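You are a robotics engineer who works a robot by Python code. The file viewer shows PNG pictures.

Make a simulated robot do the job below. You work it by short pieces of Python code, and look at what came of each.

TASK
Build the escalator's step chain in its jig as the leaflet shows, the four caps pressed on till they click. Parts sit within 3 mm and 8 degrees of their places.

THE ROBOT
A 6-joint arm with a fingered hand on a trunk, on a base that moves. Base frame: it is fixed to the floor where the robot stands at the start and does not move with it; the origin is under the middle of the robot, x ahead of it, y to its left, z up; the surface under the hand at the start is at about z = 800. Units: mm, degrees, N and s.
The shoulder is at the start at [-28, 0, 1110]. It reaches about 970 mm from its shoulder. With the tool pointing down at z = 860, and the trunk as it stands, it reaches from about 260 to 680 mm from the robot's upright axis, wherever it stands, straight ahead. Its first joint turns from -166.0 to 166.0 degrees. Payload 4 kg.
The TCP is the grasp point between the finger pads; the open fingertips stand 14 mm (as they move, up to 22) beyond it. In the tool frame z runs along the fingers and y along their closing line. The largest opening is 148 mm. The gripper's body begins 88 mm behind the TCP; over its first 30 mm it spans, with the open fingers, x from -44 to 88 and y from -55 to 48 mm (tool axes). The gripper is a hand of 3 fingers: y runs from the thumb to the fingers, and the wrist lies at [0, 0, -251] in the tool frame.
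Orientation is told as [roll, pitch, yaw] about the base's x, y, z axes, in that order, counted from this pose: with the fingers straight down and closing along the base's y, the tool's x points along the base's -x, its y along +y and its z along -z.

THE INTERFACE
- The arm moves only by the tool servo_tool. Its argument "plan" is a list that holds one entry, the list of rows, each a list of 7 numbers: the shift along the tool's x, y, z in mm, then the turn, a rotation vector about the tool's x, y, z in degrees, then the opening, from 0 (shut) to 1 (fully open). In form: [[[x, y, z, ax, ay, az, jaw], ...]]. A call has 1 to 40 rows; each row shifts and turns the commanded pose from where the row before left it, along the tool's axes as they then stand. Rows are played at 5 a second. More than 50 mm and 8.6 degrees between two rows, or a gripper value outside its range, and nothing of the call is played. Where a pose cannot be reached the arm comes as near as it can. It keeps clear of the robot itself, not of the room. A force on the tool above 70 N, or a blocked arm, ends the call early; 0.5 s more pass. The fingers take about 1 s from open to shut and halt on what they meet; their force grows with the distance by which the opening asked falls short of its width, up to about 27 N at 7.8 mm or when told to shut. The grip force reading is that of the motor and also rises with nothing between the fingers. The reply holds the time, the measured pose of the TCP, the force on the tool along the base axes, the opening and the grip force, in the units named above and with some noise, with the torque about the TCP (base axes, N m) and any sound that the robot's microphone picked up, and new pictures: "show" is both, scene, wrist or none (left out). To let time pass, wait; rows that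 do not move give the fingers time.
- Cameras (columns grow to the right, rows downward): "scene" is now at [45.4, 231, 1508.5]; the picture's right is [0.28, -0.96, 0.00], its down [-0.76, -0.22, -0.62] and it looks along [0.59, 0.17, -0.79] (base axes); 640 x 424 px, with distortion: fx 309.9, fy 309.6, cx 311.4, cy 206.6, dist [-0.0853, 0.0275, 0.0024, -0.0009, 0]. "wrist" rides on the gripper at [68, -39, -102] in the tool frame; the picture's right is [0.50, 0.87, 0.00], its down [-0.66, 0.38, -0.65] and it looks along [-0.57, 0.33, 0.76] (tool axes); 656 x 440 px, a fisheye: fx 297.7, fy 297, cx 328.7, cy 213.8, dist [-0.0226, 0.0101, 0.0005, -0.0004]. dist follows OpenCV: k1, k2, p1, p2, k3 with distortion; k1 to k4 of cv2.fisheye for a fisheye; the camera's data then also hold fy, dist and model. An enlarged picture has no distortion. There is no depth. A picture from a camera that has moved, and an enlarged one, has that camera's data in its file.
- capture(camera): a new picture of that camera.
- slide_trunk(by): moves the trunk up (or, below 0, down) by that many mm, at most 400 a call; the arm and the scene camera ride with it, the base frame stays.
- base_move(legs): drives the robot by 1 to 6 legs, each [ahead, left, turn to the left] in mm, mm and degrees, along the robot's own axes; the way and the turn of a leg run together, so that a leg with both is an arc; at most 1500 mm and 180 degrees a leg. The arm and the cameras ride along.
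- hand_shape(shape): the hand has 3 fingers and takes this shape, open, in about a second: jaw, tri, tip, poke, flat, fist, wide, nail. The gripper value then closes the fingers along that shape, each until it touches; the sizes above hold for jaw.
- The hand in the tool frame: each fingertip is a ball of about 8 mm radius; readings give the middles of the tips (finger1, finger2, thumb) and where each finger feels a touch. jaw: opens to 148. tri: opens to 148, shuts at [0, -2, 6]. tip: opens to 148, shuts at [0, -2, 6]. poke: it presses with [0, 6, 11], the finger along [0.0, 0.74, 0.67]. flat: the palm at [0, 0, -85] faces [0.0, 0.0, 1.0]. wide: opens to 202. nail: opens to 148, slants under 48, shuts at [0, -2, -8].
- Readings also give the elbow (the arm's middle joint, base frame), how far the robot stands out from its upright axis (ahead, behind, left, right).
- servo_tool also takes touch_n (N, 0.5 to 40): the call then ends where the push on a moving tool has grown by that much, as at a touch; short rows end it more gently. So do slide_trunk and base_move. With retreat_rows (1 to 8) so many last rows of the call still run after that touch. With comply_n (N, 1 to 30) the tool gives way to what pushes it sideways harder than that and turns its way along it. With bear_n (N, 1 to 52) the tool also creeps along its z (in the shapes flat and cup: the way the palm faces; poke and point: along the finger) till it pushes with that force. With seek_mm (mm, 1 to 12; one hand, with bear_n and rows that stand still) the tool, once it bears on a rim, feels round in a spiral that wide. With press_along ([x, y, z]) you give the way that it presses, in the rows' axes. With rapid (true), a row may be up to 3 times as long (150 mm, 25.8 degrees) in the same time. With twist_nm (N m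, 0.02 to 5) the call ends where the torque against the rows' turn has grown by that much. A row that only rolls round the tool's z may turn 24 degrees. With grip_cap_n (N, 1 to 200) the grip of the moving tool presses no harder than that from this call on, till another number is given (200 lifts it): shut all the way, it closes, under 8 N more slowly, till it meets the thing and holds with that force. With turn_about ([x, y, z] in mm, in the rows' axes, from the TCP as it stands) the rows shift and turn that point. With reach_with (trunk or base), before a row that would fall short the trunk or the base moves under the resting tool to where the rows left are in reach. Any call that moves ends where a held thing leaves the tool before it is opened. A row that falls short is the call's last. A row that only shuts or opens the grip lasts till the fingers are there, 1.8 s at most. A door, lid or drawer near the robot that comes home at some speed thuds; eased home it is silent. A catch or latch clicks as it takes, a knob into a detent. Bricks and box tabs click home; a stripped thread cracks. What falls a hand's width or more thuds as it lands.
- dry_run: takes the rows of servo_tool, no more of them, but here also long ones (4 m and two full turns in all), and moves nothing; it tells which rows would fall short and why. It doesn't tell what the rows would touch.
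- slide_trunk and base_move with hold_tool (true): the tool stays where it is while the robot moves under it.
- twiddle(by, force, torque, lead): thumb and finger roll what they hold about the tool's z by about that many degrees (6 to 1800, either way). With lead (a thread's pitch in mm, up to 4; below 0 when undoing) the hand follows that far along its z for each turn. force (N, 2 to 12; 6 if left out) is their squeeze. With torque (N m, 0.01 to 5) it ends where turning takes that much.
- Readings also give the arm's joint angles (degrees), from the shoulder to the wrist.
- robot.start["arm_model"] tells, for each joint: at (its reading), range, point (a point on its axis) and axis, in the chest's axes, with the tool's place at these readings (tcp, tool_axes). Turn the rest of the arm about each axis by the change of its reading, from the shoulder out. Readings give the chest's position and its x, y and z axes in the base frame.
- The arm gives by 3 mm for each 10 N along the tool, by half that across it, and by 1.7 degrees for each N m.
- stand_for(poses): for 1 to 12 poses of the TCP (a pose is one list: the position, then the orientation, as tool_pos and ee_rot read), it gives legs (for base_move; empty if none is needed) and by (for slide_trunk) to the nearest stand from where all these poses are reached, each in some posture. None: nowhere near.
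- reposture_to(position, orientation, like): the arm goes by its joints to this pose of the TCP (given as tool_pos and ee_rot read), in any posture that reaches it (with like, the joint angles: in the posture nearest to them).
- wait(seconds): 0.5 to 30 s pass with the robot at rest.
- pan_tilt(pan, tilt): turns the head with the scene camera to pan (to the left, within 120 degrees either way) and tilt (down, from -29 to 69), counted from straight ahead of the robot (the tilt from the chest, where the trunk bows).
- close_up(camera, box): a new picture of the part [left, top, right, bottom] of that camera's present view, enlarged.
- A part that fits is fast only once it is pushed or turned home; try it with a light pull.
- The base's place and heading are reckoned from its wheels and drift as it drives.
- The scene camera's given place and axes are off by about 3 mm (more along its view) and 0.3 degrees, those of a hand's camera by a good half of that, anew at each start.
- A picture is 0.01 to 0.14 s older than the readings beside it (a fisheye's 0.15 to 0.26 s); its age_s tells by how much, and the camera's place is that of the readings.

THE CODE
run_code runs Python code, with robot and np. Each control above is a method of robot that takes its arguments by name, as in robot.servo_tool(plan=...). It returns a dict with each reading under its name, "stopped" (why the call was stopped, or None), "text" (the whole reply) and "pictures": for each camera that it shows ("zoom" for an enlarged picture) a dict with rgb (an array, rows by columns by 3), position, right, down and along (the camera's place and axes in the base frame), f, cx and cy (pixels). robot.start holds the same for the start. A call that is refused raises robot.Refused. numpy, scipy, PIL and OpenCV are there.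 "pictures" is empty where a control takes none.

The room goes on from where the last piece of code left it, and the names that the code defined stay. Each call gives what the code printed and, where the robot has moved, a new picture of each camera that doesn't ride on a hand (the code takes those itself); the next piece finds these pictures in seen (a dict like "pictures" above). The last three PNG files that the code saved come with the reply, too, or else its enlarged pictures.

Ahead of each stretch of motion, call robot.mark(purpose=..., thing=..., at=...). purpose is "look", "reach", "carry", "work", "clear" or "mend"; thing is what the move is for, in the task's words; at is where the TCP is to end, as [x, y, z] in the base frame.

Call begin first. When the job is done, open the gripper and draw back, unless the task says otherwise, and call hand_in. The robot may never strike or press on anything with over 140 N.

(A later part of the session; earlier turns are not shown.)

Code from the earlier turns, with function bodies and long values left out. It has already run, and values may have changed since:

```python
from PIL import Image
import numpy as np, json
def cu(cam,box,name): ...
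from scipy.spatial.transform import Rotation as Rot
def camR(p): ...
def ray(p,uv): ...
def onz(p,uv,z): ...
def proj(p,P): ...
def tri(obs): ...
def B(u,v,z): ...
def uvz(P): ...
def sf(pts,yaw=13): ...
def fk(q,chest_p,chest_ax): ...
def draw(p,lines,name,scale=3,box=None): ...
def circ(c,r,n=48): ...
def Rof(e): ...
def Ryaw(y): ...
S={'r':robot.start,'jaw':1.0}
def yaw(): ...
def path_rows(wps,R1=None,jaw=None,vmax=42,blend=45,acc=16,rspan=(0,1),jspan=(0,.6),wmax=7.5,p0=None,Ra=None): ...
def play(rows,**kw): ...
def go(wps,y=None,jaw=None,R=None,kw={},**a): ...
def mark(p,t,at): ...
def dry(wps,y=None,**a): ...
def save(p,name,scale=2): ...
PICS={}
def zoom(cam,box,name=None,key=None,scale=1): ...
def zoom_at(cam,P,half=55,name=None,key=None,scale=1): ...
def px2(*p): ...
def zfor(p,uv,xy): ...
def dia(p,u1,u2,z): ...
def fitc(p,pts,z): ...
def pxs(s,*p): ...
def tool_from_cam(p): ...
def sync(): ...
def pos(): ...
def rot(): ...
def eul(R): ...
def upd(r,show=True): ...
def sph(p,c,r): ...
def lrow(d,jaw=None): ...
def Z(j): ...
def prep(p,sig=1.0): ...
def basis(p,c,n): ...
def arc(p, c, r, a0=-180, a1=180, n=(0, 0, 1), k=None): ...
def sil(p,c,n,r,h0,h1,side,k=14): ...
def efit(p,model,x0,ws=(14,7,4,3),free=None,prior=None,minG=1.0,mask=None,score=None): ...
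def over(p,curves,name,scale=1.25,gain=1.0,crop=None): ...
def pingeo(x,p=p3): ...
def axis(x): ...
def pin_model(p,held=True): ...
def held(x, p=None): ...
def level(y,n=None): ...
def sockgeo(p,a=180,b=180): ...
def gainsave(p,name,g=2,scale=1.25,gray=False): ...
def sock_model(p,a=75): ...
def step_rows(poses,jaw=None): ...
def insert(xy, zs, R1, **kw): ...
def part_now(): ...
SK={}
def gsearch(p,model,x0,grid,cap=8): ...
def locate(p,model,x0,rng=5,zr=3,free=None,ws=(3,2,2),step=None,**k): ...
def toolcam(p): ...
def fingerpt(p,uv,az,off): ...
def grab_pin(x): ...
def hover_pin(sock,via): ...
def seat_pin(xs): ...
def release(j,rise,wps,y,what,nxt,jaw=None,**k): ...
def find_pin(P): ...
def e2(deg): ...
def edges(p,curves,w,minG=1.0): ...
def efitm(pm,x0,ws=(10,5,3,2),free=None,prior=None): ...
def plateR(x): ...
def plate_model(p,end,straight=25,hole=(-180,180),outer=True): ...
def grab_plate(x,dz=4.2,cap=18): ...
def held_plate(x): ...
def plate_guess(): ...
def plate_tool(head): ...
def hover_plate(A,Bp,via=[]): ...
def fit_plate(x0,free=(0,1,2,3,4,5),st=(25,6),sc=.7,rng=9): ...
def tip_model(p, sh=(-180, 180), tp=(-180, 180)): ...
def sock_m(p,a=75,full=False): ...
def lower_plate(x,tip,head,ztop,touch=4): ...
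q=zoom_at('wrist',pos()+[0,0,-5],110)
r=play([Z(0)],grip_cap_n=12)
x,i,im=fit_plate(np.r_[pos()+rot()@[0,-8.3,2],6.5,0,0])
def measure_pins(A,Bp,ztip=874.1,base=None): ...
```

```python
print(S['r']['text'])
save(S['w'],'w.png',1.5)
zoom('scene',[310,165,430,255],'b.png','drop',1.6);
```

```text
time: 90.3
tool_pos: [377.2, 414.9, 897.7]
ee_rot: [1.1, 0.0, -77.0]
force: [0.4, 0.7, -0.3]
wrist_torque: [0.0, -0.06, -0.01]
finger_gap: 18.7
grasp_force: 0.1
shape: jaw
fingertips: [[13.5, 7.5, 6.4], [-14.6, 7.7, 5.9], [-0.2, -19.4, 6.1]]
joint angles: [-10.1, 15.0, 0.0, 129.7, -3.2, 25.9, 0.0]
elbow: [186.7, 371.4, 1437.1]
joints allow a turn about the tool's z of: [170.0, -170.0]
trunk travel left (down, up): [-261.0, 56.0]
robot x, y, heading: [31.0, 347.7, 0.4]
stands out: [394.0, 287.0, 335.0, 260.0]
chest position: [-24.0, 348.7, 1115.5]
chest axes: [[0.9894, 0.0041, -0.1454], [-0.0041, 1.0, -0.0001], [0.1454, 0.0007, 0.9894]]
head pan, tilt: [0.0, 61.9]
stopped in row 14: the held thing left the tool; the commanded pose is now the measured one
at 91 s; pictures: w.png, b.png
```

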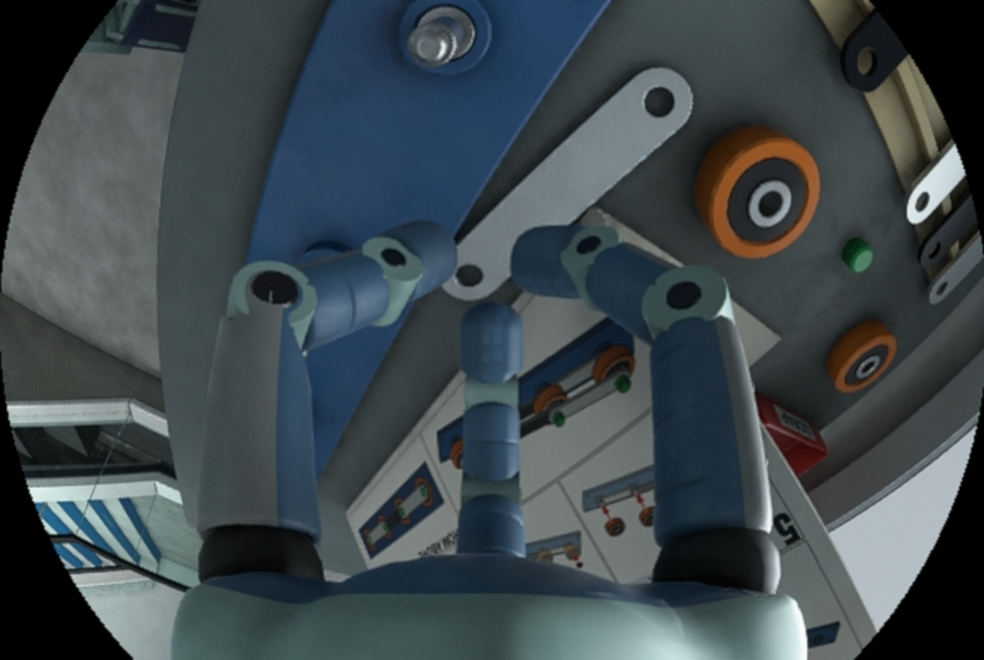

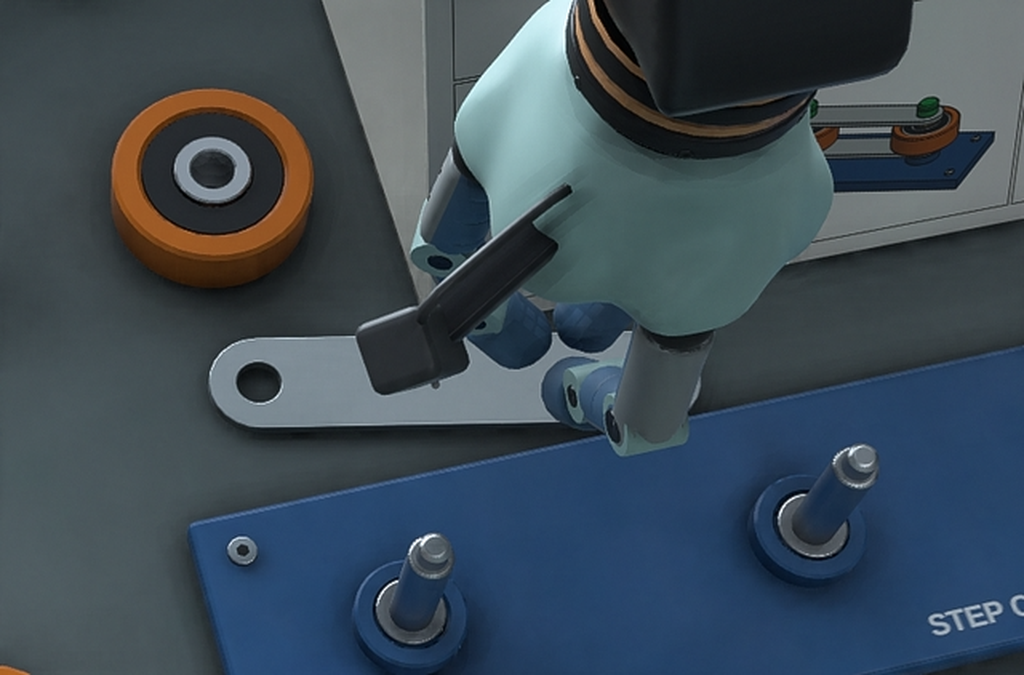

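```python
w=S['w'];hl,hr=onz(w,pxs(1.5,658,101),803),onz(w,pxs(1.5,468,274),803);d=hl-hr;print(hl,hr,np.linalg.norm(d))
x0=np.r_[(hl+hr)/2,np.degrees(np.arctan2(d[1],d[0]))-90,0,0]
zl,zr_=zoom_at('wrist',hl,50),zoom_at('wrist',hr,50)
pm=[(zl,plate_model(zl,1,40)),(zr_,plate_model(zr_,-1,0,outer=False))]
xd,i=efitm(pm,x0,free=[0,1,2,3]);print(xd,i,uvz(xd[:3]),'left hole',uvz(xd[:3]+plateR(xd)[:,1]*66.67),'right hole',uvz(xd[:3]-plateR(xd)[:,1]*66.67))
zc=zoom_at('wrist',[405,425,800],70)
Image.fromarray(np.hstack([over(p,m(xd),None,.8,1.3) for p,m in pm]+[over(zc,[],None,.8,1.3)])).save('a.png')
print('leaflet corner',uvz(onz(w,pxs(1.5,594,209),800)),'jig edge',uvz(onz(w,[pxs(1.5,609,0),pxs(1.5,465,222)],810)),'roller',fitc(w,[pxs(1.5,*u) for u in [(710,200),(765,140),(820,195),(760,257),(725,160),(805,230)]],822))
sc=robot.capture(camera='scene')['pictures']['scene']
print('jig corners',uvz(onz(sc,[(328,234),(337,273)],810)),'sock1',uvz(onz(sc,(357,247),819)),'rack corners',uvz(onz(sc,[(241,234),(297,230)],801)),'rollers',uvz(onz(sc,[(240,292),(298,268),(330,187)],822)))
```

```text
[407.51 493.68 803.  ] [410.18 360.75 803.  ] 132.96420868358408
[410.03 427.54 803.78   1.37   0.     0.  ] {'n': 205, 'inl': 155, 'med': 0.56} [496.26 323.48 803.78] left hole [509.81 388.76 803.78] right hole [482.7  258.2  803.78]
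leaflet corner [518.26 324.14 800.  ] jig edge [[461.51 412.65 810.  ]
 [463.21 289.54 810.  ]] roller (array([479.07, 508.68]), np.float64(70.73580778506853), np.float64(0.9215271390352325))
jig corners [[469.64 424.11 810.  ]
 [372.43 427.77 810.  ]] sock1 [419.22 367.82 819.  ] rack corners [[520.26 629.4  801.  ]
 [500.41 494.03 801.  ]] rollers [[374.9  645.19 822.  ]
 [399.87 511.57 822.  ]
 [589.73 388.8  822.  ]]
at 91 s; pictures: a.png
```

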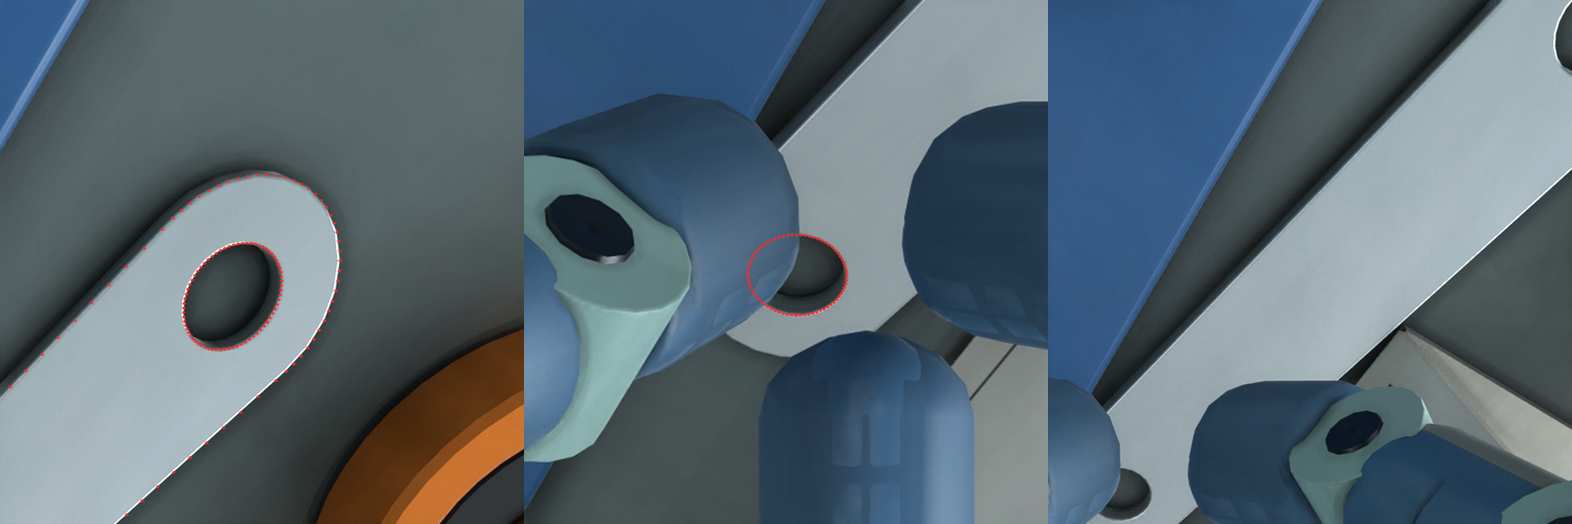

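```python
print('leaflet corner before',uvz(onz(PICS['p3h'],(10,213),800)))
hole=xd[:3]+plateR(xd)[:,1]*66.67;ax=e2(xd[3]+90);cE=hole-4*ax
mark('mend','grey plate',cE+[0,0,35])
upd(robot.hand_shape(shape='nail'));S['jaw']=1.
r=go([cE+[-4,-10,75],cE+[0,0,35]],y=xd[3]-60,jaw=.30,jspan=(0,.45),rspan=(0,.7),vmax=22,acc=9,blend=25);print(r['fingertips'])
save(S['w'],'w.png',1.6)
```

```text
leaflet corner before [505.51 326.54 800.  ]
t 91.6 cam-pos [377.92 411.06 898.58] [  1.26  -0.   -76.9 ] read [377.1, 414.7, 897.7] F [-0.2, 0.3, 0.7] T [0.01, 0.03, 0.01] gap 140.5 grip 0.0 | 
t 93.8 cam-pos [409.65 491.05 838.38] [ -0.16  -0.08 -58.65] read [409.1, 492.4, 838.5] F [0.3, -0.6, 1.0] T [0.03, 0.0, 0.01] gap 47.5 grip 0.0 | 
[[23.1, 14.6, -9.0], [-24.0, 13.8, -8.7], [0.9, -32.7, -3.1]]
at 94 s; pictures: scene, w.png
```

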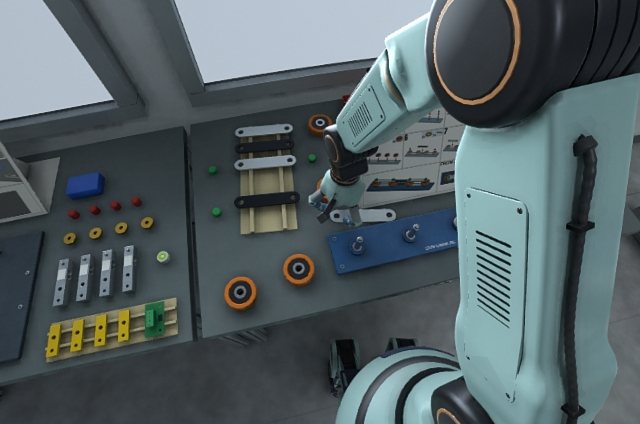

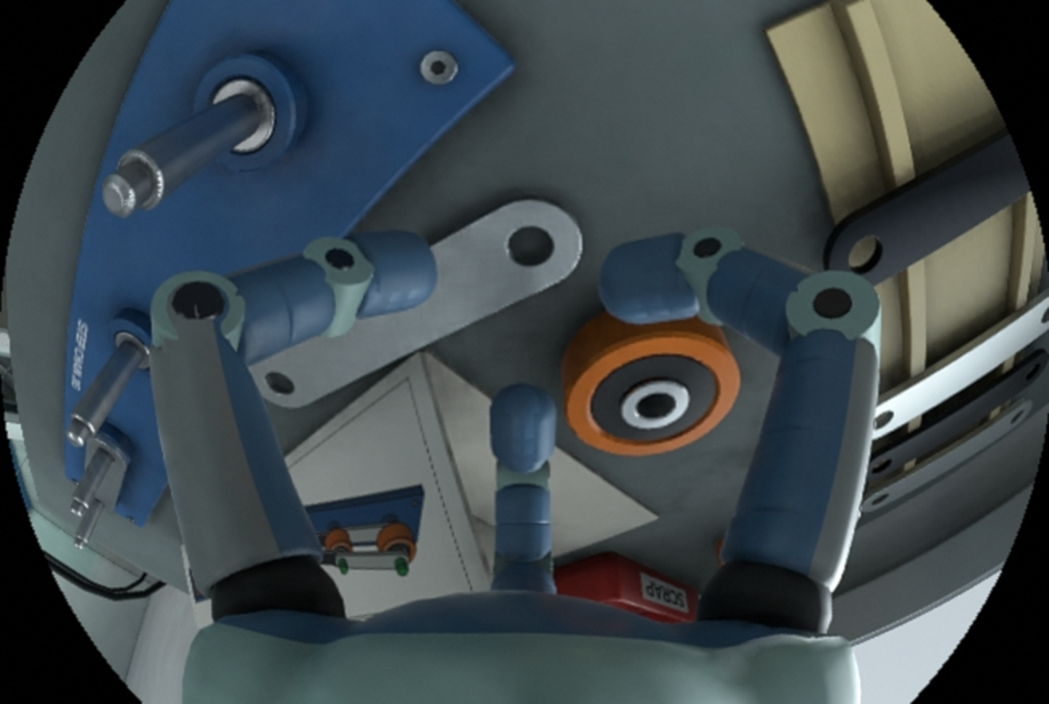

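```python
w=S['w']
print('thumb',[fingerpt(w,pxs(1.6,*u),-90,9.5) for u in [(339,258),(197,299)]],'f1',[fingerpt(w,pxs(1.6,*u),30,9.5) for u in [(707,246),(833,302)]])
hl=onz(w,pxs(1.6,530,246),803.5);zl=zoom_at('wrist',hl,60)
x0=xd.copy();x0[:3]+=hl-hole;x,i=efitm([(zl,plate_model(zl,1,20))],x0,free=[0,1,2]);print(x,i);xd=x;hole=xd[:3]+plateR(xd)[:,1]*66.67;print('hole',hole,uvz(hole))
print('jig corner',uvz(onz(w,pxs(1.6,514,67),810)),uvz(onz(w,pxs(1.6,352,228),810)),'leaflet',uvz(onz(w,pxs(1.6,424,354),800)))
print('roller',fitc(w,[pxs(1.6,*u) for u in [(568,405),(600,352),(660,335),(738,378),(700,436),(630,455)]],822))
print('rack base corner',onz(w,pxs(1.6,767,32),801),onz(w,pxs(1.6,830,220),801),'rail',onz(w,[pxs(1.6,858,5),pxs(1.6,902,170)],809.5))
q=zoom_at('wrist',pos()+[0,0,12],120);gainsave(q,'a.png',scale=1.3)
```

```text
thumb [array([ 49.3 , -20.39]), array([ 68.42, -47.19])] f1 [array([ 51.14, -17.  ]), array([ 65.92, -46.63])]
[409.91 428.03 803.12   1.37   0.     0.  ] {'n': 133, 'inl': 111, 'med': 0.48}
hole [408.32 494.68 803.12] [509.81 389.26 803.12]
jig corner [461.69 425.81 810.  ] [462.45 355.07 810.  ] leaflet [518.76 323.46 800.  ]
roller (array([479.36, 509.61]), np.float64(68.23120198461298), np.float64(0.643706477679189))
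rack base corner [373.19 592.75 801.  ] [446.48 599.09 801.  ] rail [[370.92 623.56 809.5 ]
 [431.7  629.91 809.5 ]]
at 94 s; pictures: a.png
```

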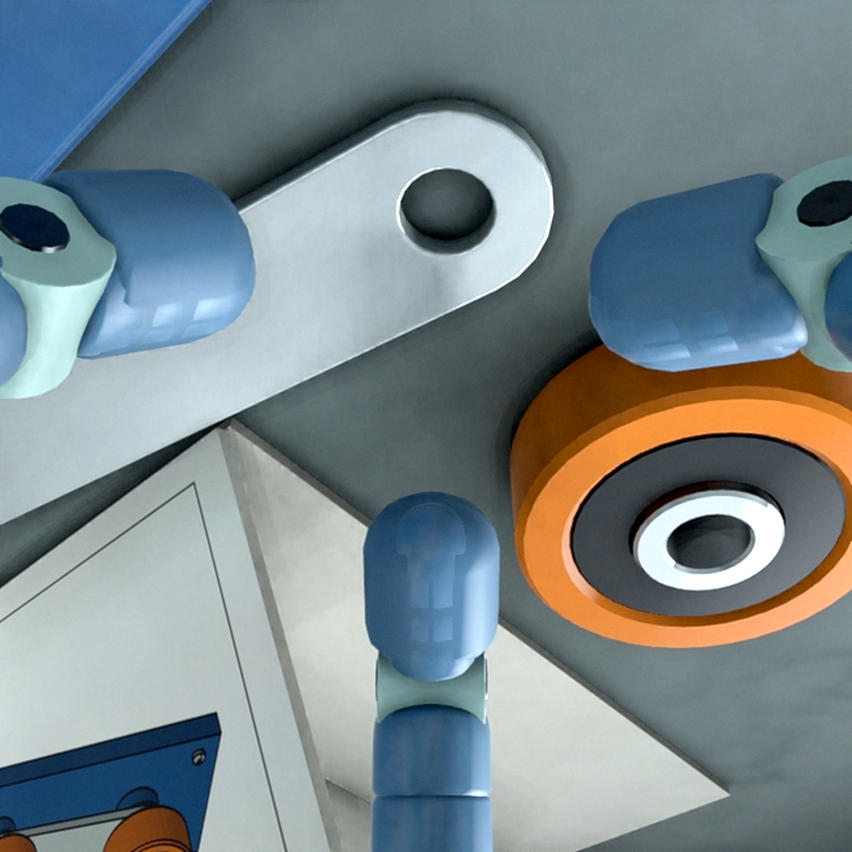

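```python
ax=e2(xd[3]+90);cE=hole-4*ax;mark('mend','grey plate',cE+[0,0,9])
go([B(503,422,902)],vmax=30,acc=14)
upd(robot.hand_shape(shape='jaw'));S['jaw']=1.
r=go([cE+[-3,8,65],cE+[0,0,28]],y=xd[3]-60,jaw=.32,jspan=(0,.4),vmax=16,acc=8,blend=20);print(r['fingertips'])
zl=zoom_at('wrist',hole,60);m=plate_model(zl,1,12);x,i=locate(zl,m,xd,4,2,free=[0,1,2]);print(x,i);xd=x;hole=xd[:3]+plateR(xd)[:,1]*66.67;cE=hole-4*ax
R1=Ryaw(xd[3]-60)
r=play(step_rows([(cE+[0,0,h],R1) for h in (23,18,14,11,9,7,5.5)]),touch_n=4);print(r['fingertips'])
save(S['w'],'w.png',1.3)
```

```text
t 95.3 cam-pos [395.18 524.81 902.45] [ -0.14  -0.04 -58.74] read [392.5, 528.1, 902.4] F [-0.3, -0.2, -0.3] T [0.02, 0.0, 0.03] gap 43.0 grip 0.0 | 
t 96.2 cam-pos [395.03 524.74 902.11] [ -0.17  -0.02 -58.73] read [392.3, 528.0, 902.1] F [0.0, 1.1, -0.2] T [-0.02, 0.01, -0.01] gap 135.5 grip 0.1 | 
t 98.1 cam-pos [406.18 490.46 830.  ] [ -0.17   0.07 -58.82] read [405.8, 492.5, 831.6] F [0.0, -0.2, 0.1] T [-0.01, -0.05, -0.01] gap 52.2 grip 0.0 | 
[[28.2, 16.0, 5.9], [-27.8, 15.4, 6.3], [-0.2, -37.3, 5.9]]
[409.49 427.78 802.36   1.37   0.     0.  ] {'n': 133, 'inl': 106, 'med': 0.37}
t 99.7 cam-pos [409.95 490.99 814.69] [  0.32  -0.22 -58.31] read [410.1, 492.2, 814.3] F [-0.3, -0.2, 1.4] T [0.06, 0.01, -0.01] gap 47.9 grip 0.1 | touch: [[28.4, 11.6, 15.3], -, -] | stopped in row 6: the force on the tool changed by as much as was asked; the commanded pose now lies on the row's line, as far along as the tool got
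[[27.2, 15.9, 5.9], [-27.0, 14.8, 6.0], [0.4, -30.8, 6.0]]
at 100 s; pictures: scene, w.png
```

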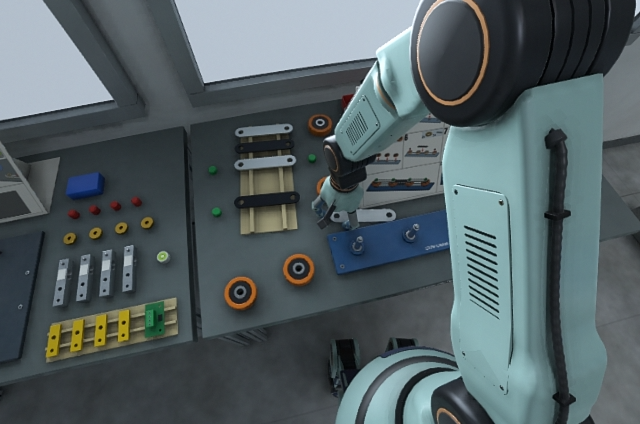

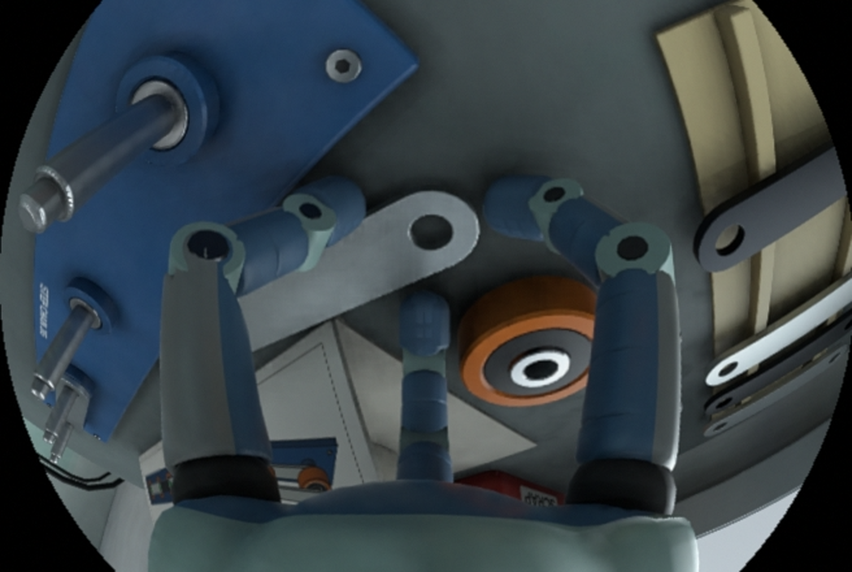

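```python
r=play([[0,0,1.2,0,0,0,.28],[0,0,.8,0,0,0,.22],[0,0,.6,0,0,0,.15],Z(0)],grip_cap_n=12);print(r['fingertips'])
def end_fit(x0):
    R=plateR(x0);h=x0[:3]+R[:,1]*66.67;zl=zoom_at('wrist',h-R[:,1]*22,90)
    def m(x):
        R=plateR(x);c=np.array(x[:3])+R[:,1]*66.67
        return [arc(zl,c,7.8,n=R[:,2])]+[c+sd*16.85*R[:,0]-R[:,1]*np.linspace(a,b,14)[:,None] for sd,a,b in ((1,-0,3),(1,30,60),(-1,35,60))]
    x,i=locate(zl,m,x0,4,3,free=[0,1,2,3],ws=(8,4,2));h=x[:3]+plateR(x)[:,1]*66.67
    print(x,i,'hole',h,'in tool',rot().T@(h-pos()));return x,over(zl,m(x),'a.png',1.1,1.4)
x,_=end_fit(xd)
```

```text
t 101.0 cam-pos [410.94 491.89 814.12] [  0.37  -0.21 -58.28] read [408.7, 493.4, 815.9] F [0.0, 2.0, 7.4] T [-0.02, 0.04, -0.02] gap 38.2 grip 12.0 | touch: [[17.0, 9.1, 10.9], [-18.9, 7.0, 11.5], [-1.8, -22.7, 11.3]]
[[18.9, 10.9, 2.9], [-17.9, 12.2, 5.6], [-0.2, -23.2, 4.3]]
[411.76 427.58 801.7    1.28   0.     0.  ] {'n': 114, 'inl': 103, 'med': 0.33} hole [410.28 494.24 801.7 ] in tool [ 2.39  0.59 12.41]
at 101 s; pictures: scene, a.png
```

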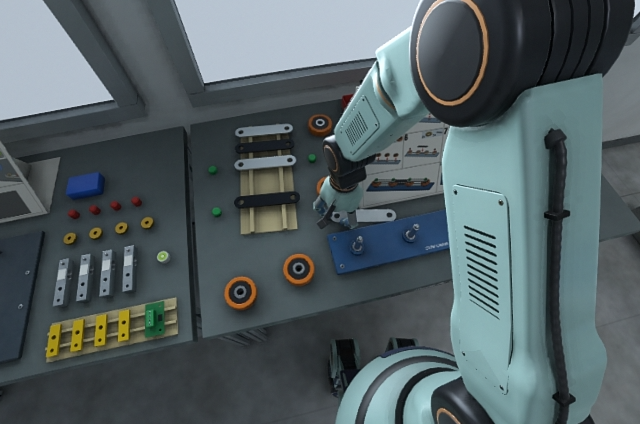

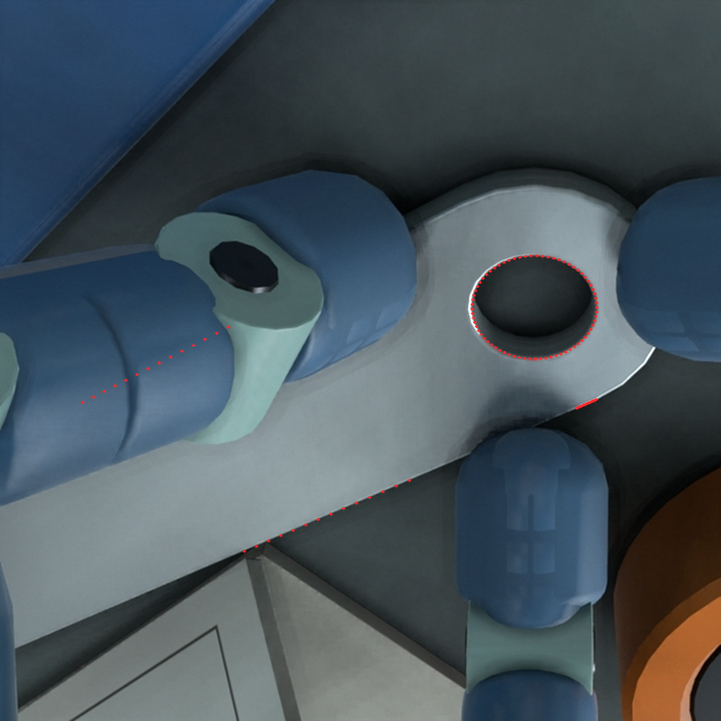

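```python
Rb=rot();pb0=pos();sa=e2(1.3)
def tilt(deg,axis_,R): return Rot.from_rotvec(axis_*np.radians(deg)).as_matrix()@R
mark('mend','grey plate',pb0+15*e2(93)+[0,0,12])
r=play(step_rows([(pb0+d*e2(93)+[0,0,h],tilt(max(h-2,0)/150*57.3,sa,Rb)) for d,h in ((0,2.5),(1,5.5),(4,8.5),(9,11),(15,12))]));print(r['fingertips'])
x0=np.r_[pos()+rot()@[2.39,.59,12.4]-66.67*e2(91.3)-[0,0,4.3],1.3,0,3.7];x,_=end_fit(x0)
```

```text
t 102.5 cam-pos [408.61 506.38 822.94] [  2.18   3.44 -58.31] read [407.3, 509.7, 824.0] F [0.0, 0.1, -1.1] T [-0.02, 0.07, -0.07] gap 34.6 grip 12.3 | touch: [-, [-17.7, 7.9, 12.0], [-4.0, -24.0, 13.3]]
[[9.6, 6.4, -0.4], [-17.2, 13.1, 3.7], [-0.2, -23.2, 4.3]]
[407.65 442.63 806.73   1.87   0.     3.7 ] {'n': 114, 'inl': 62, 'med': 0.3} hole [405.48 509.13 811.03] in tool [ 3.26 -1.68 12.07]
at 102 s; pictures: scene, a.png
```

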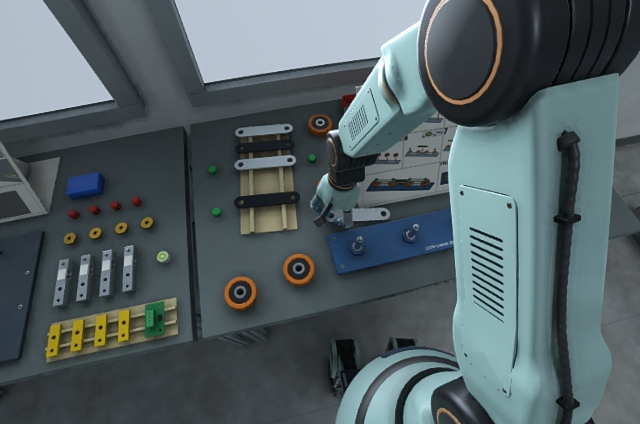

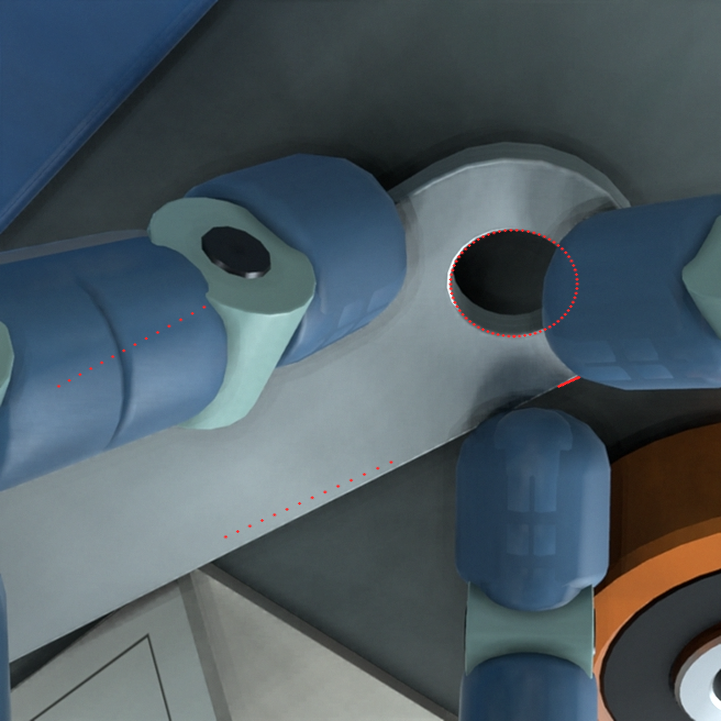

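```python
p1=pos();R1=rot();dirp=e2(95.7)
prof=[(3,3),(8,6.5),(16,9.5),(28,11.5),(42,12),(58,12),(75,12),(92,12),(109,12),(126,12),(142,12),(155,12),(164,12),(168,12)]
mark('mend','grey plate',p1+168*dirp+[0,0,12])
poses=[]
for d,h in prof:
    Rz=Rot.from_euler('z',min(d/168,1)*3.5,degrees=True).as_matrix()
    poses.append((p1+d*dirp+[0,0,h],Rz@tilt(h/150*57.3*.9,sa,R1)))
r=play(step_rows(poses));print(r['fingertips'])
save(S['w'],'w.png',1.3);zoom('scene',[225,180,335,253],'b.png',None,1.2);
```

```text
t 105.7 cam-pos [393.02 671.27 835.28] [  4.27   7.12 -54.38] read [390.6, 673.6, 835.4] F [-0.3, -1.0, 0.7] T [-0.02, 0.02, -0.01] gap 34.2 grip 11.6 | touch: [-, [-14.0, 9.6, 10.8], [-3.5, -23.8, 13.6]]
[[9.3, 5.4, 0.1], [-14.3, 14.1, 2.4], [-0.2, -23.2, 4.3]]
at 106 s; pictures: scene, w.png, b.png
```

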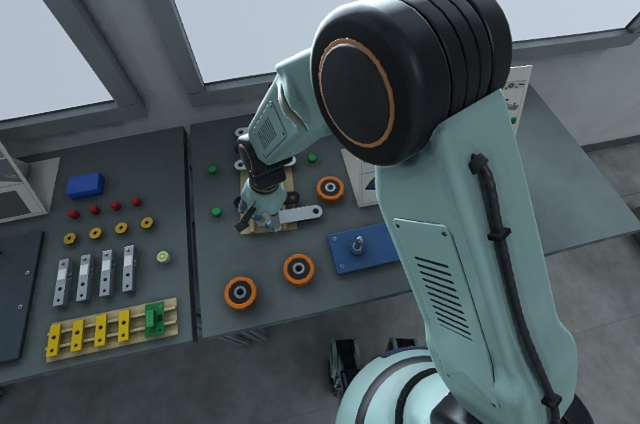

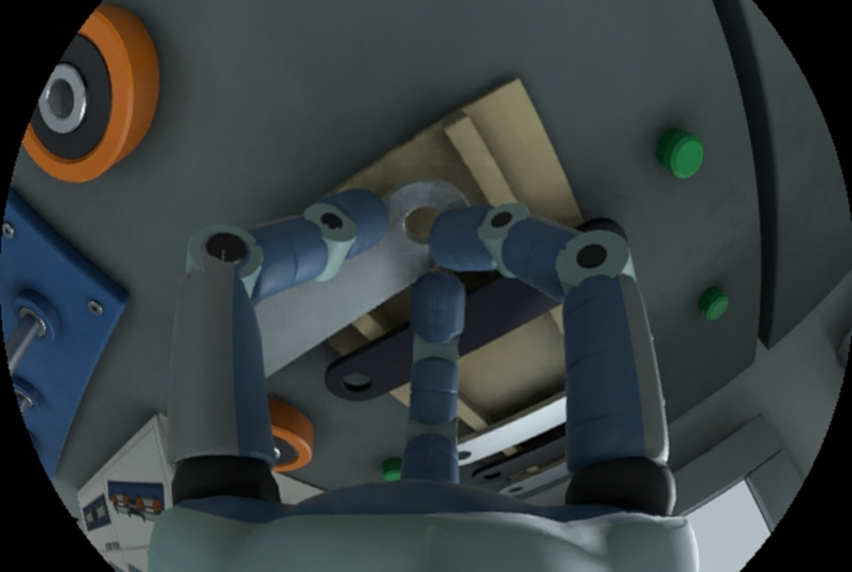

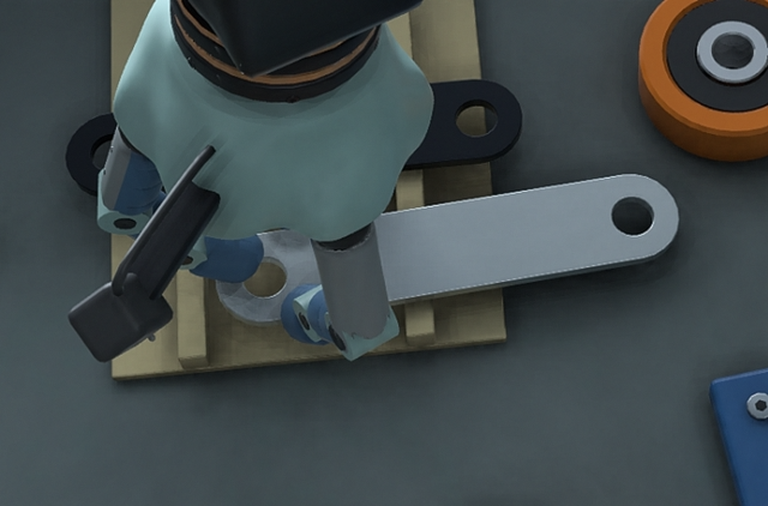

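```python
w=S['w'];h=pos()+rot()@[3.3,-1.7,12.5];print(h,onz(w,pxs(1.3,424,225),h[2]))
h=onz(w,pxs(1.3,424,225),h[2])
e1=onz(w,pxs(1.3,405,287),h[2]-3);e2_=onz(w,pxs(1.3,272,372),h[2]-17);d=e1-e2_;print(e1,e2_,np.degrees(np.arctan2(d[1],d[0]))-90)
print('left rail end',onz(w,pxs(1.3,456,124),809.5),'base corner',onz(w,pxs(1.3,520,79),801),'black right hole',onz(w,pxs(1.3,357,382),814.5))
goal=np.array([383.3,731.5,h[2]]);D=goal-h;print(D)
p1=pos();R1=rot();mark('mend','grey plate',p1+D+[0,0,-8])
poses=[]
for f,dz,t in [(.08,0,0),(.22,-.3,.2),(.4,-1.2,1),(.58,-2.5,2.2),(.74,-4,3.6),(.88,-5.5,5),(.97,-7,6),(1,-8.3,6.8)]:
    poses.append((p1+D*f+[0,0,dz],tilt(-t,e2(6),R1)))
r=play(step_rows(poses));print(r['fingertips'])
save(S['w'],'w.png',1.3);zoom('scene',[215,180,325,253],'b.png',None,1.2);
```

```text
[389.58 674.75 823.19] [387.53 675.31 823.19]
[411.03 656.17 820.19] [436.86 560.91 806.19] 15.175330507339368
left rail end [363.18 701.02 809.5 ] base corner [359.14 731.27 801.  ] black right hole [458.78 603.61 814.5 ]
[-4.23 56.19  0.  ]
t 107.6 cam-pos [389.66 728.68 828.41] [  0.72   0.82 -54.74] read [387.4, 731.3, 830.5] F [-0.3, -3.9, 6.3] T [-0.13, 0.13, 0.01] gap 34.6 grip 12.2 | touch: [-, [-13.0, 9.2, 10.9], [-2.5, -22.0, 12.5]]
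[[9.3, 5.4, 0.1], [-14.3, 14.1, 2.4], [0.1, -21.6, 3.9]]
at 108 s; pictures: scene, w.png, b.png
```

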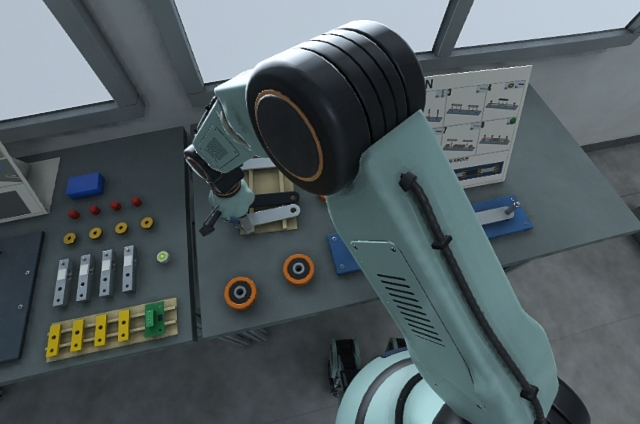

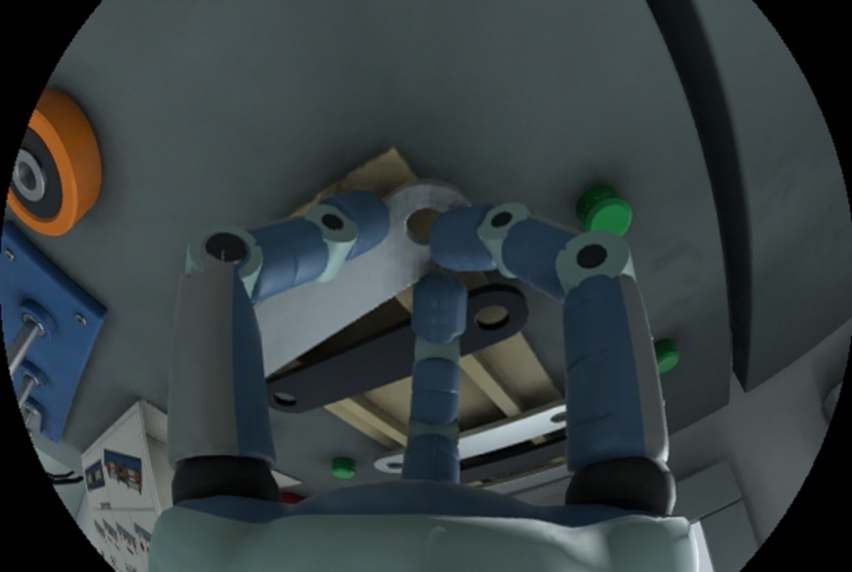

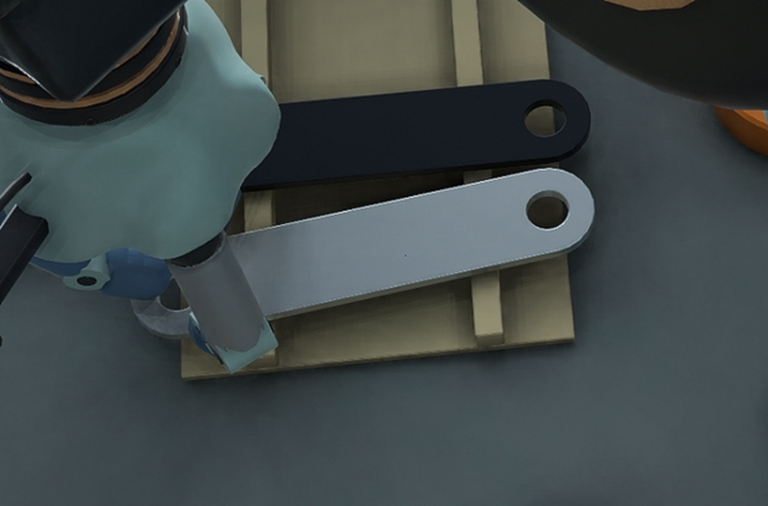

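```python
p1=pos();R1=rot();h=p1+R1@[4.5,-1.5,12.5];mark('mend','grey plate',p1+[0,0,2])
poses=[]
for a_,dz in [(0,1.9),(-2,2),(-5,2),(-8,2),(-10,2)]:
    Rz=Rot.from_euler('z',a_,degrees=True).as_matrix();poses.append((h+Rz@(p1-h)+[0,0,dz]+e2(6.4)*(-a_*.15),Rz@R1))
r=play(step_rows(poses));print(r['fingertips'])
zoom('scene',[215,180,325,253],'b.png',None,1.2);
```

```text
t 108.8 cam-pos [388.26 729.   829.25] [  0.65   0.91 -64.65] read [388.5, 730.4, 830.9] F [0.5, -0.4, 2.9] T [-0.05, 0.06, 0.06] gap 34.1 grip 12.0 | touch: [-, [-12.0, 10.3, 10.8], [-2.8, -21.7, 12.3]]
[[9.3, 5.4, 0.1], [-12.8, 14.4, 2.5], [0.1, -21.6, 3.9]]
at 109 s; pictures: scene, b.png
```

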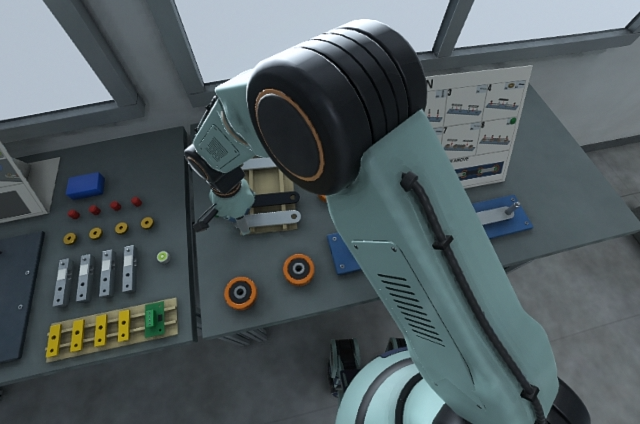

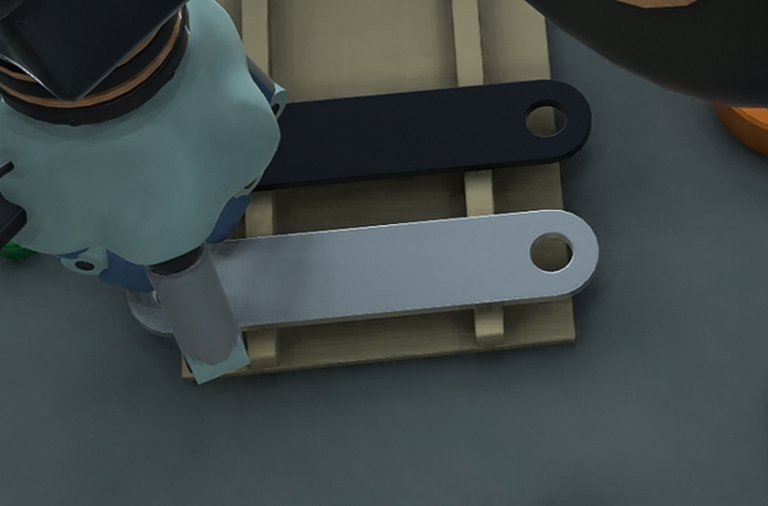

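```python
c0=np.array([391.5,665.,814.5]);P=c0+8*e2(6.5)+[0,0,36]
mark('mend','grey plate',P);S['jaw']=.34
play([Z(.34)]+path_rows([pos()+[0,0,24],P],Ryaw(-83.5),.365,vmax=22,acc=10,blend=18,rspan=(.2,.95)))
x,i,im=fit_plate(np.r_[c0,6.5,0,0],free=(0,1,2,3));print(x,i);Image.fromarray(im).save('a.png');xpl=x
print('offset along rack',(x[:3]-np.array([390.8,665.3,814.3]))@e2(96.4))
def touch_rails(x,dx=0):
    R1=Ryaw(x[3]-90);c=np.array(x[:3])+7.7*e2(x[3])+(dx-1.0)*e2(x[3]+90);mark('reach','plate',c+[0,0,1])
    h0=pos()[2]-c[2];hs=[h for h in (36,28,21,15,11,8,6,4.5,3) if h<h0-3]
    r=play(step_rows([(c+[0,0,h],R1) for h in hs]),touch_n=3.5);print(r['fingertips'])
    x,i,im=fit_plate(x,free=(0,1,2,3));o=rot().T@(x[:3]-pos());print(x,i,o);return x,o
assert i['inl']>160
xpl,o=touch_rails(xpl)
```

```text
t 111.3 cam-pos [399.14 664.66 849.53] [  0.36   0.26 -83.79] read [399.1, 667.7, 850.2] F [0.5, 0.0, 0.0] T [-0.01, 0.0, -0.03] gap 52.4 grip 0.0 | 
[392.55 665.93 816.36   5.99   0.     0.  ] {'n': 266, 'inl': 211, 'med': 0.47}
offset along rack 0.43339362893943173
t 113.3 cam-pos [401.11 665.7  825.29] [ -0.07  -0.2  -83.75] read [400.0, 667.3, 826.4] F [0.3, -0.7, 1.4] T [0.06, -0.02, -0.05] gap 52.1 grip 0.0 | touch: [[34.2, 14.6, 12.1], [-36.1, 15.4, 12.1], -] | stopped in row 7: the force on the tool changed by as much as was asked; the commanded pose now lies on the row's line, as far along as the tool got
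[[27.8, 17.0, 5.7], [-29.9, 16.3, 6.3], [-0.1, -35.0, 5.6]]
[392.29 666.46 817.18   6.22   0.     0.  ] {'n': 266, 'inl': 197, 'med': 0.42} [ 1.74 -8.67  8.12]
at 113 s; pictures: scene, a.png
```

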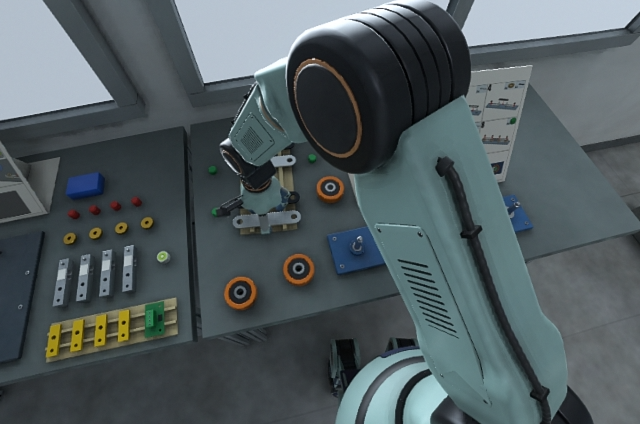

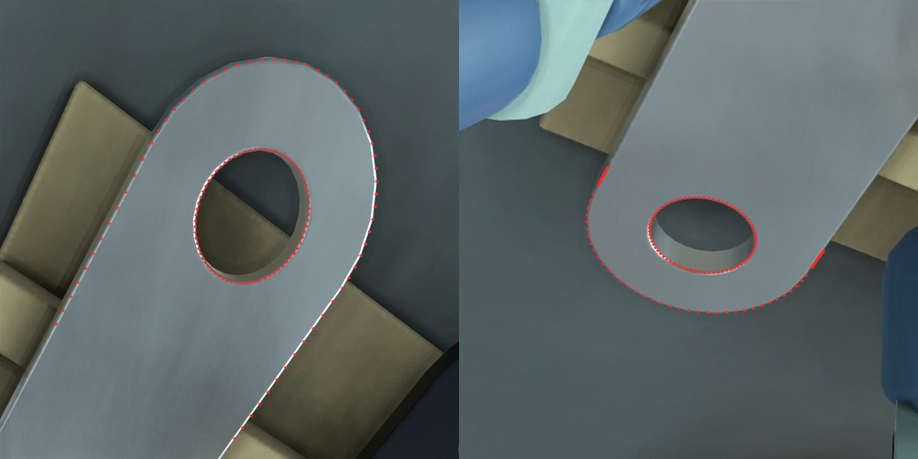

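```python
def sink_plate():
    r=play([[0,0,1.4,0,0,0,.335],[0,0,1.5,0,0,0,.305],[0,0,1.4,0,0,0,.275],[0,0,1.4,0,0,0,.24],[0,0,1.3,0,0,0,.205],[0,0,1.2,0,0,0,.17]],grip_cap_n=4.5);print(r['fingertips'])
    r=play([Z(0),Z(0),Z(0)],grip_cap_n=200);print(r['fingertips'])
    x,i,im=fit_plate(np.r_[pos()+rot()@[1,-8.7,1.5],eul(rot())[2]+90,0,0]);print(x,i,rot().T@(x[:3]-pos()));held_plate(x)
    q=zoom_at('wrist',pos()+[0,0,-5],110);Image.fromarray(np.hstack([im,over(q,[],None,.7,1.5)])).save('a.png')
sink_plate()
```

```text
t 114.8 cam-pos [399.82 665.16 818.92] [ -0.22  -0.3  -83.78] read [399.4, 669.0, 820.0] F [-0.6, -0.5, 3.7] T [0.02, 0.03, 0.0] gap 47.8 grip 4.7 | touch: [[22.1, 8.7, 4.3], [-23.1, 9.4, 4.2], [0.0, -24.9, 5.3]]
[[22.1, 15.3, 4.3], [-23.1, 14.9, 3.0], [0.4, -31.1, 4.3]]
t 115.7 cam-pos [399.52 664.9  818.47] [ -0.33  -0.32 -83.78] read [399.1, 668.9, 819.6] F [1.3, -0.3, 2.6] T [0.02, 0.08, 0.01] gap 40.1 grip 26.7 | mean force: [0.37, 0.06, 2.57] | touch: [[4.7, 8.7, -0.8], [-5.0, 8.9, -0.7], [0.5, -25.2, 5.2]]
[[6.3, 12.8, -2.2], [-6.3, 12.5, -1.8], [-0.6, -30.0, 4.7]]
[390.4  665.88 816.04   5.52 -11.87  -3.06] {'n': 266, 'inl': 127, 'med': 0.34} [ 1.97 -8.95  2.47]
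at 116 s; pictures: scene, a.png
```

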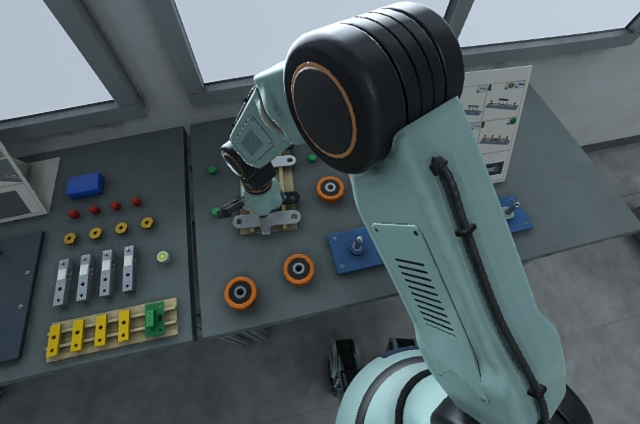

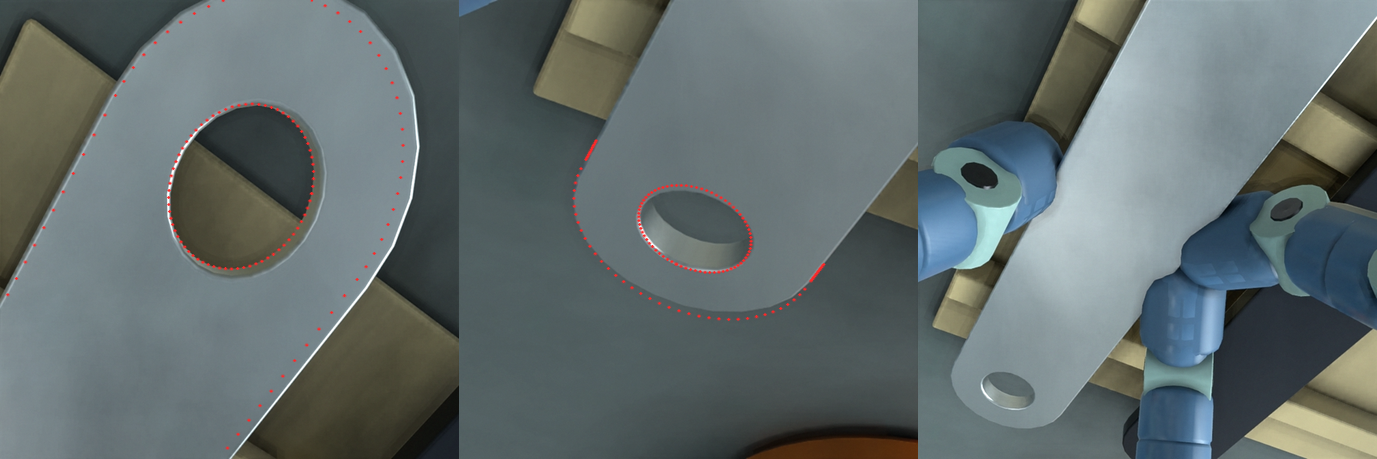

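```python
def fit_held(g,alts=((0,0,0),(3,0,0),(-3,0,0),(0,0,2),(0,0,-2)),**k):
    best=None
    for dr,dp,dz in alts:
        y=np.array(g,float);y[4]+=dr;y[5]+=dp;y[2]+=dz;x,i,im=fit_plate(y,**k)
        if best is None or i['inl']>best[1]['inl']: best=(x,i,im)
        if i['inl']>190: break
    x,i,im=best;o=rot().T@(x[:3]-pos());print('plate',x,i,'in hand',o,'tips',S['r']['fingertips']);return best
x,i,im=fit_held(np.r_[pos()+rot()@[1.5,-8.5,-.5],6.1,-9,0]);held_plate(x)
R1=plate_tool(6.2);tgt=x[:3]+[0,0,14]-R1@S['ho'];mark('carry','grey plate',tgt)
go([pos()+[0,0,7],tgt],R=R1,vmax=6,acc=4,blend=3,rspan=(.2,1),wmax=4)
x,i,im=fit_held(plate_guess());held_plate(x);Image.fromarray(im).save('a.png')
```

```text
plate [390.01 665.77 819.52   6.16  -7.16  -0.07] {'n': 266, 'inl': 187, 'med': 0.4} in hand [ 1.88 -9.37 -1.01] tips [[6.3, 12.8, -2.2], [-6.3, 12.5, -1.8], [-0.6, -30.0, 4.7]]
t 116.8 cam-pos [399.6  665.3  830.14] [ -7.22  -0.19 -83.72] read [400.0, 669.6, 829.8] F [0.9, 0.2, -1.7] T [-0.02, -0.02, -0.01] gap 39.5 grip 27.5 | touch: [[3.5, 8.6, -0.4], [-3.6, 8.5, -0.9], [-0.3, -26.5, 4.6]]
plate [390.44 666.15 831.55   6.16  -1.73  -0.18] {'n': 266, 'inl': 208, 'med': 0.36} in hand [ 1.84 -9.12 -0.27] tips [[6.3, 12.8, -2.2], [-6.3, 12.5, -1.8], [-0.6, -30.0, 4.7]]
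at 117 s; pictures: scene, a.png
```

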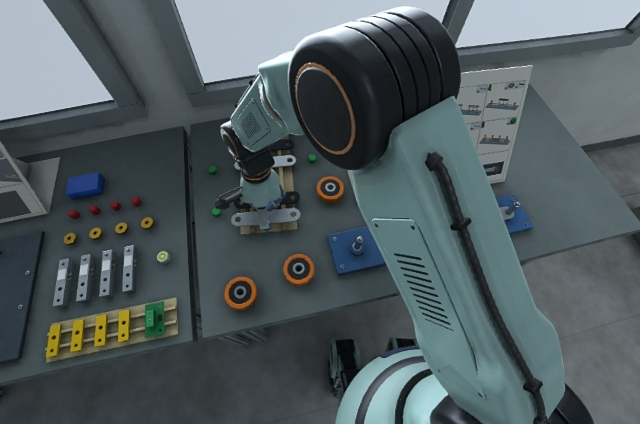

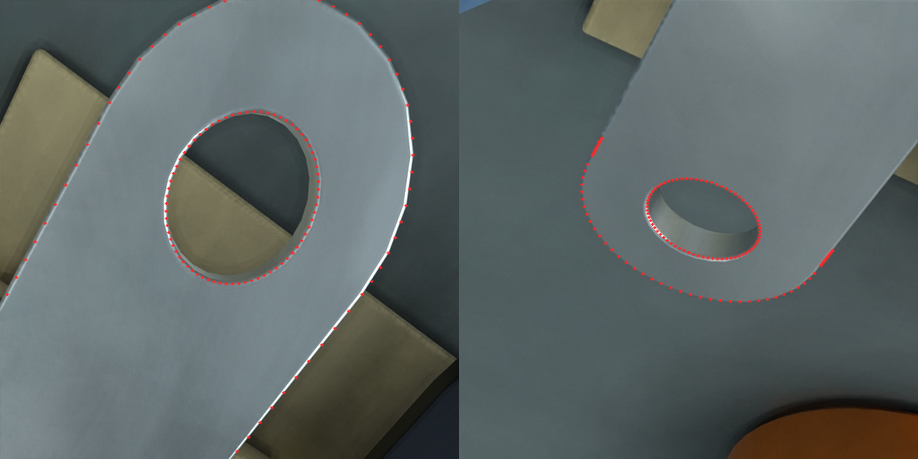

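```python
R1=plate_tool(9.5);tgt=B(475,490,872)-R1@S['ho'];mark('carry','grey plate',tgt)
go([pos()+[0,0,18],tgt],R=R1,vmax=22,acc=7,blend=25)
x,i,im=fit_held(plate_guess());Image.fromarray(im).save('a.png')
old=S['hR'].copy();held_plate(x);print('turn in hand',np.degrees(Rot.from_matrix(S['hR']@old.T).as_rotvec()))
```

```text
t 118.7 cam-pos [361.29 584.03 869.7 ] [ -8.95   0.15 -80.73] read [360.0, 587.2, 870.1] F [0.0, -0.2, -1.2] T [0.02, -0.03, 0.04] gap 39.3 grip 27.3 | touch: [[4.2, 9.3, -1.3], [-4.6, 9.2, -1.8], [-0.3, -25.6, 4.6]]
plate [352.15 584.39 871.44   9.09   0.22   0.11] {'n': 266, 'inl': 203, 'med': 0.37} in hand [ 1.83 -9.13 -0.32] tips [[6.3, 12.8, -2.2], [-6.3, 12.5, -1.8], [0.0, -29.6, 6.1]]
turn in hand [ 0.23 -0.04  0.06]
at 119 s; pictures: scene, a.png
```

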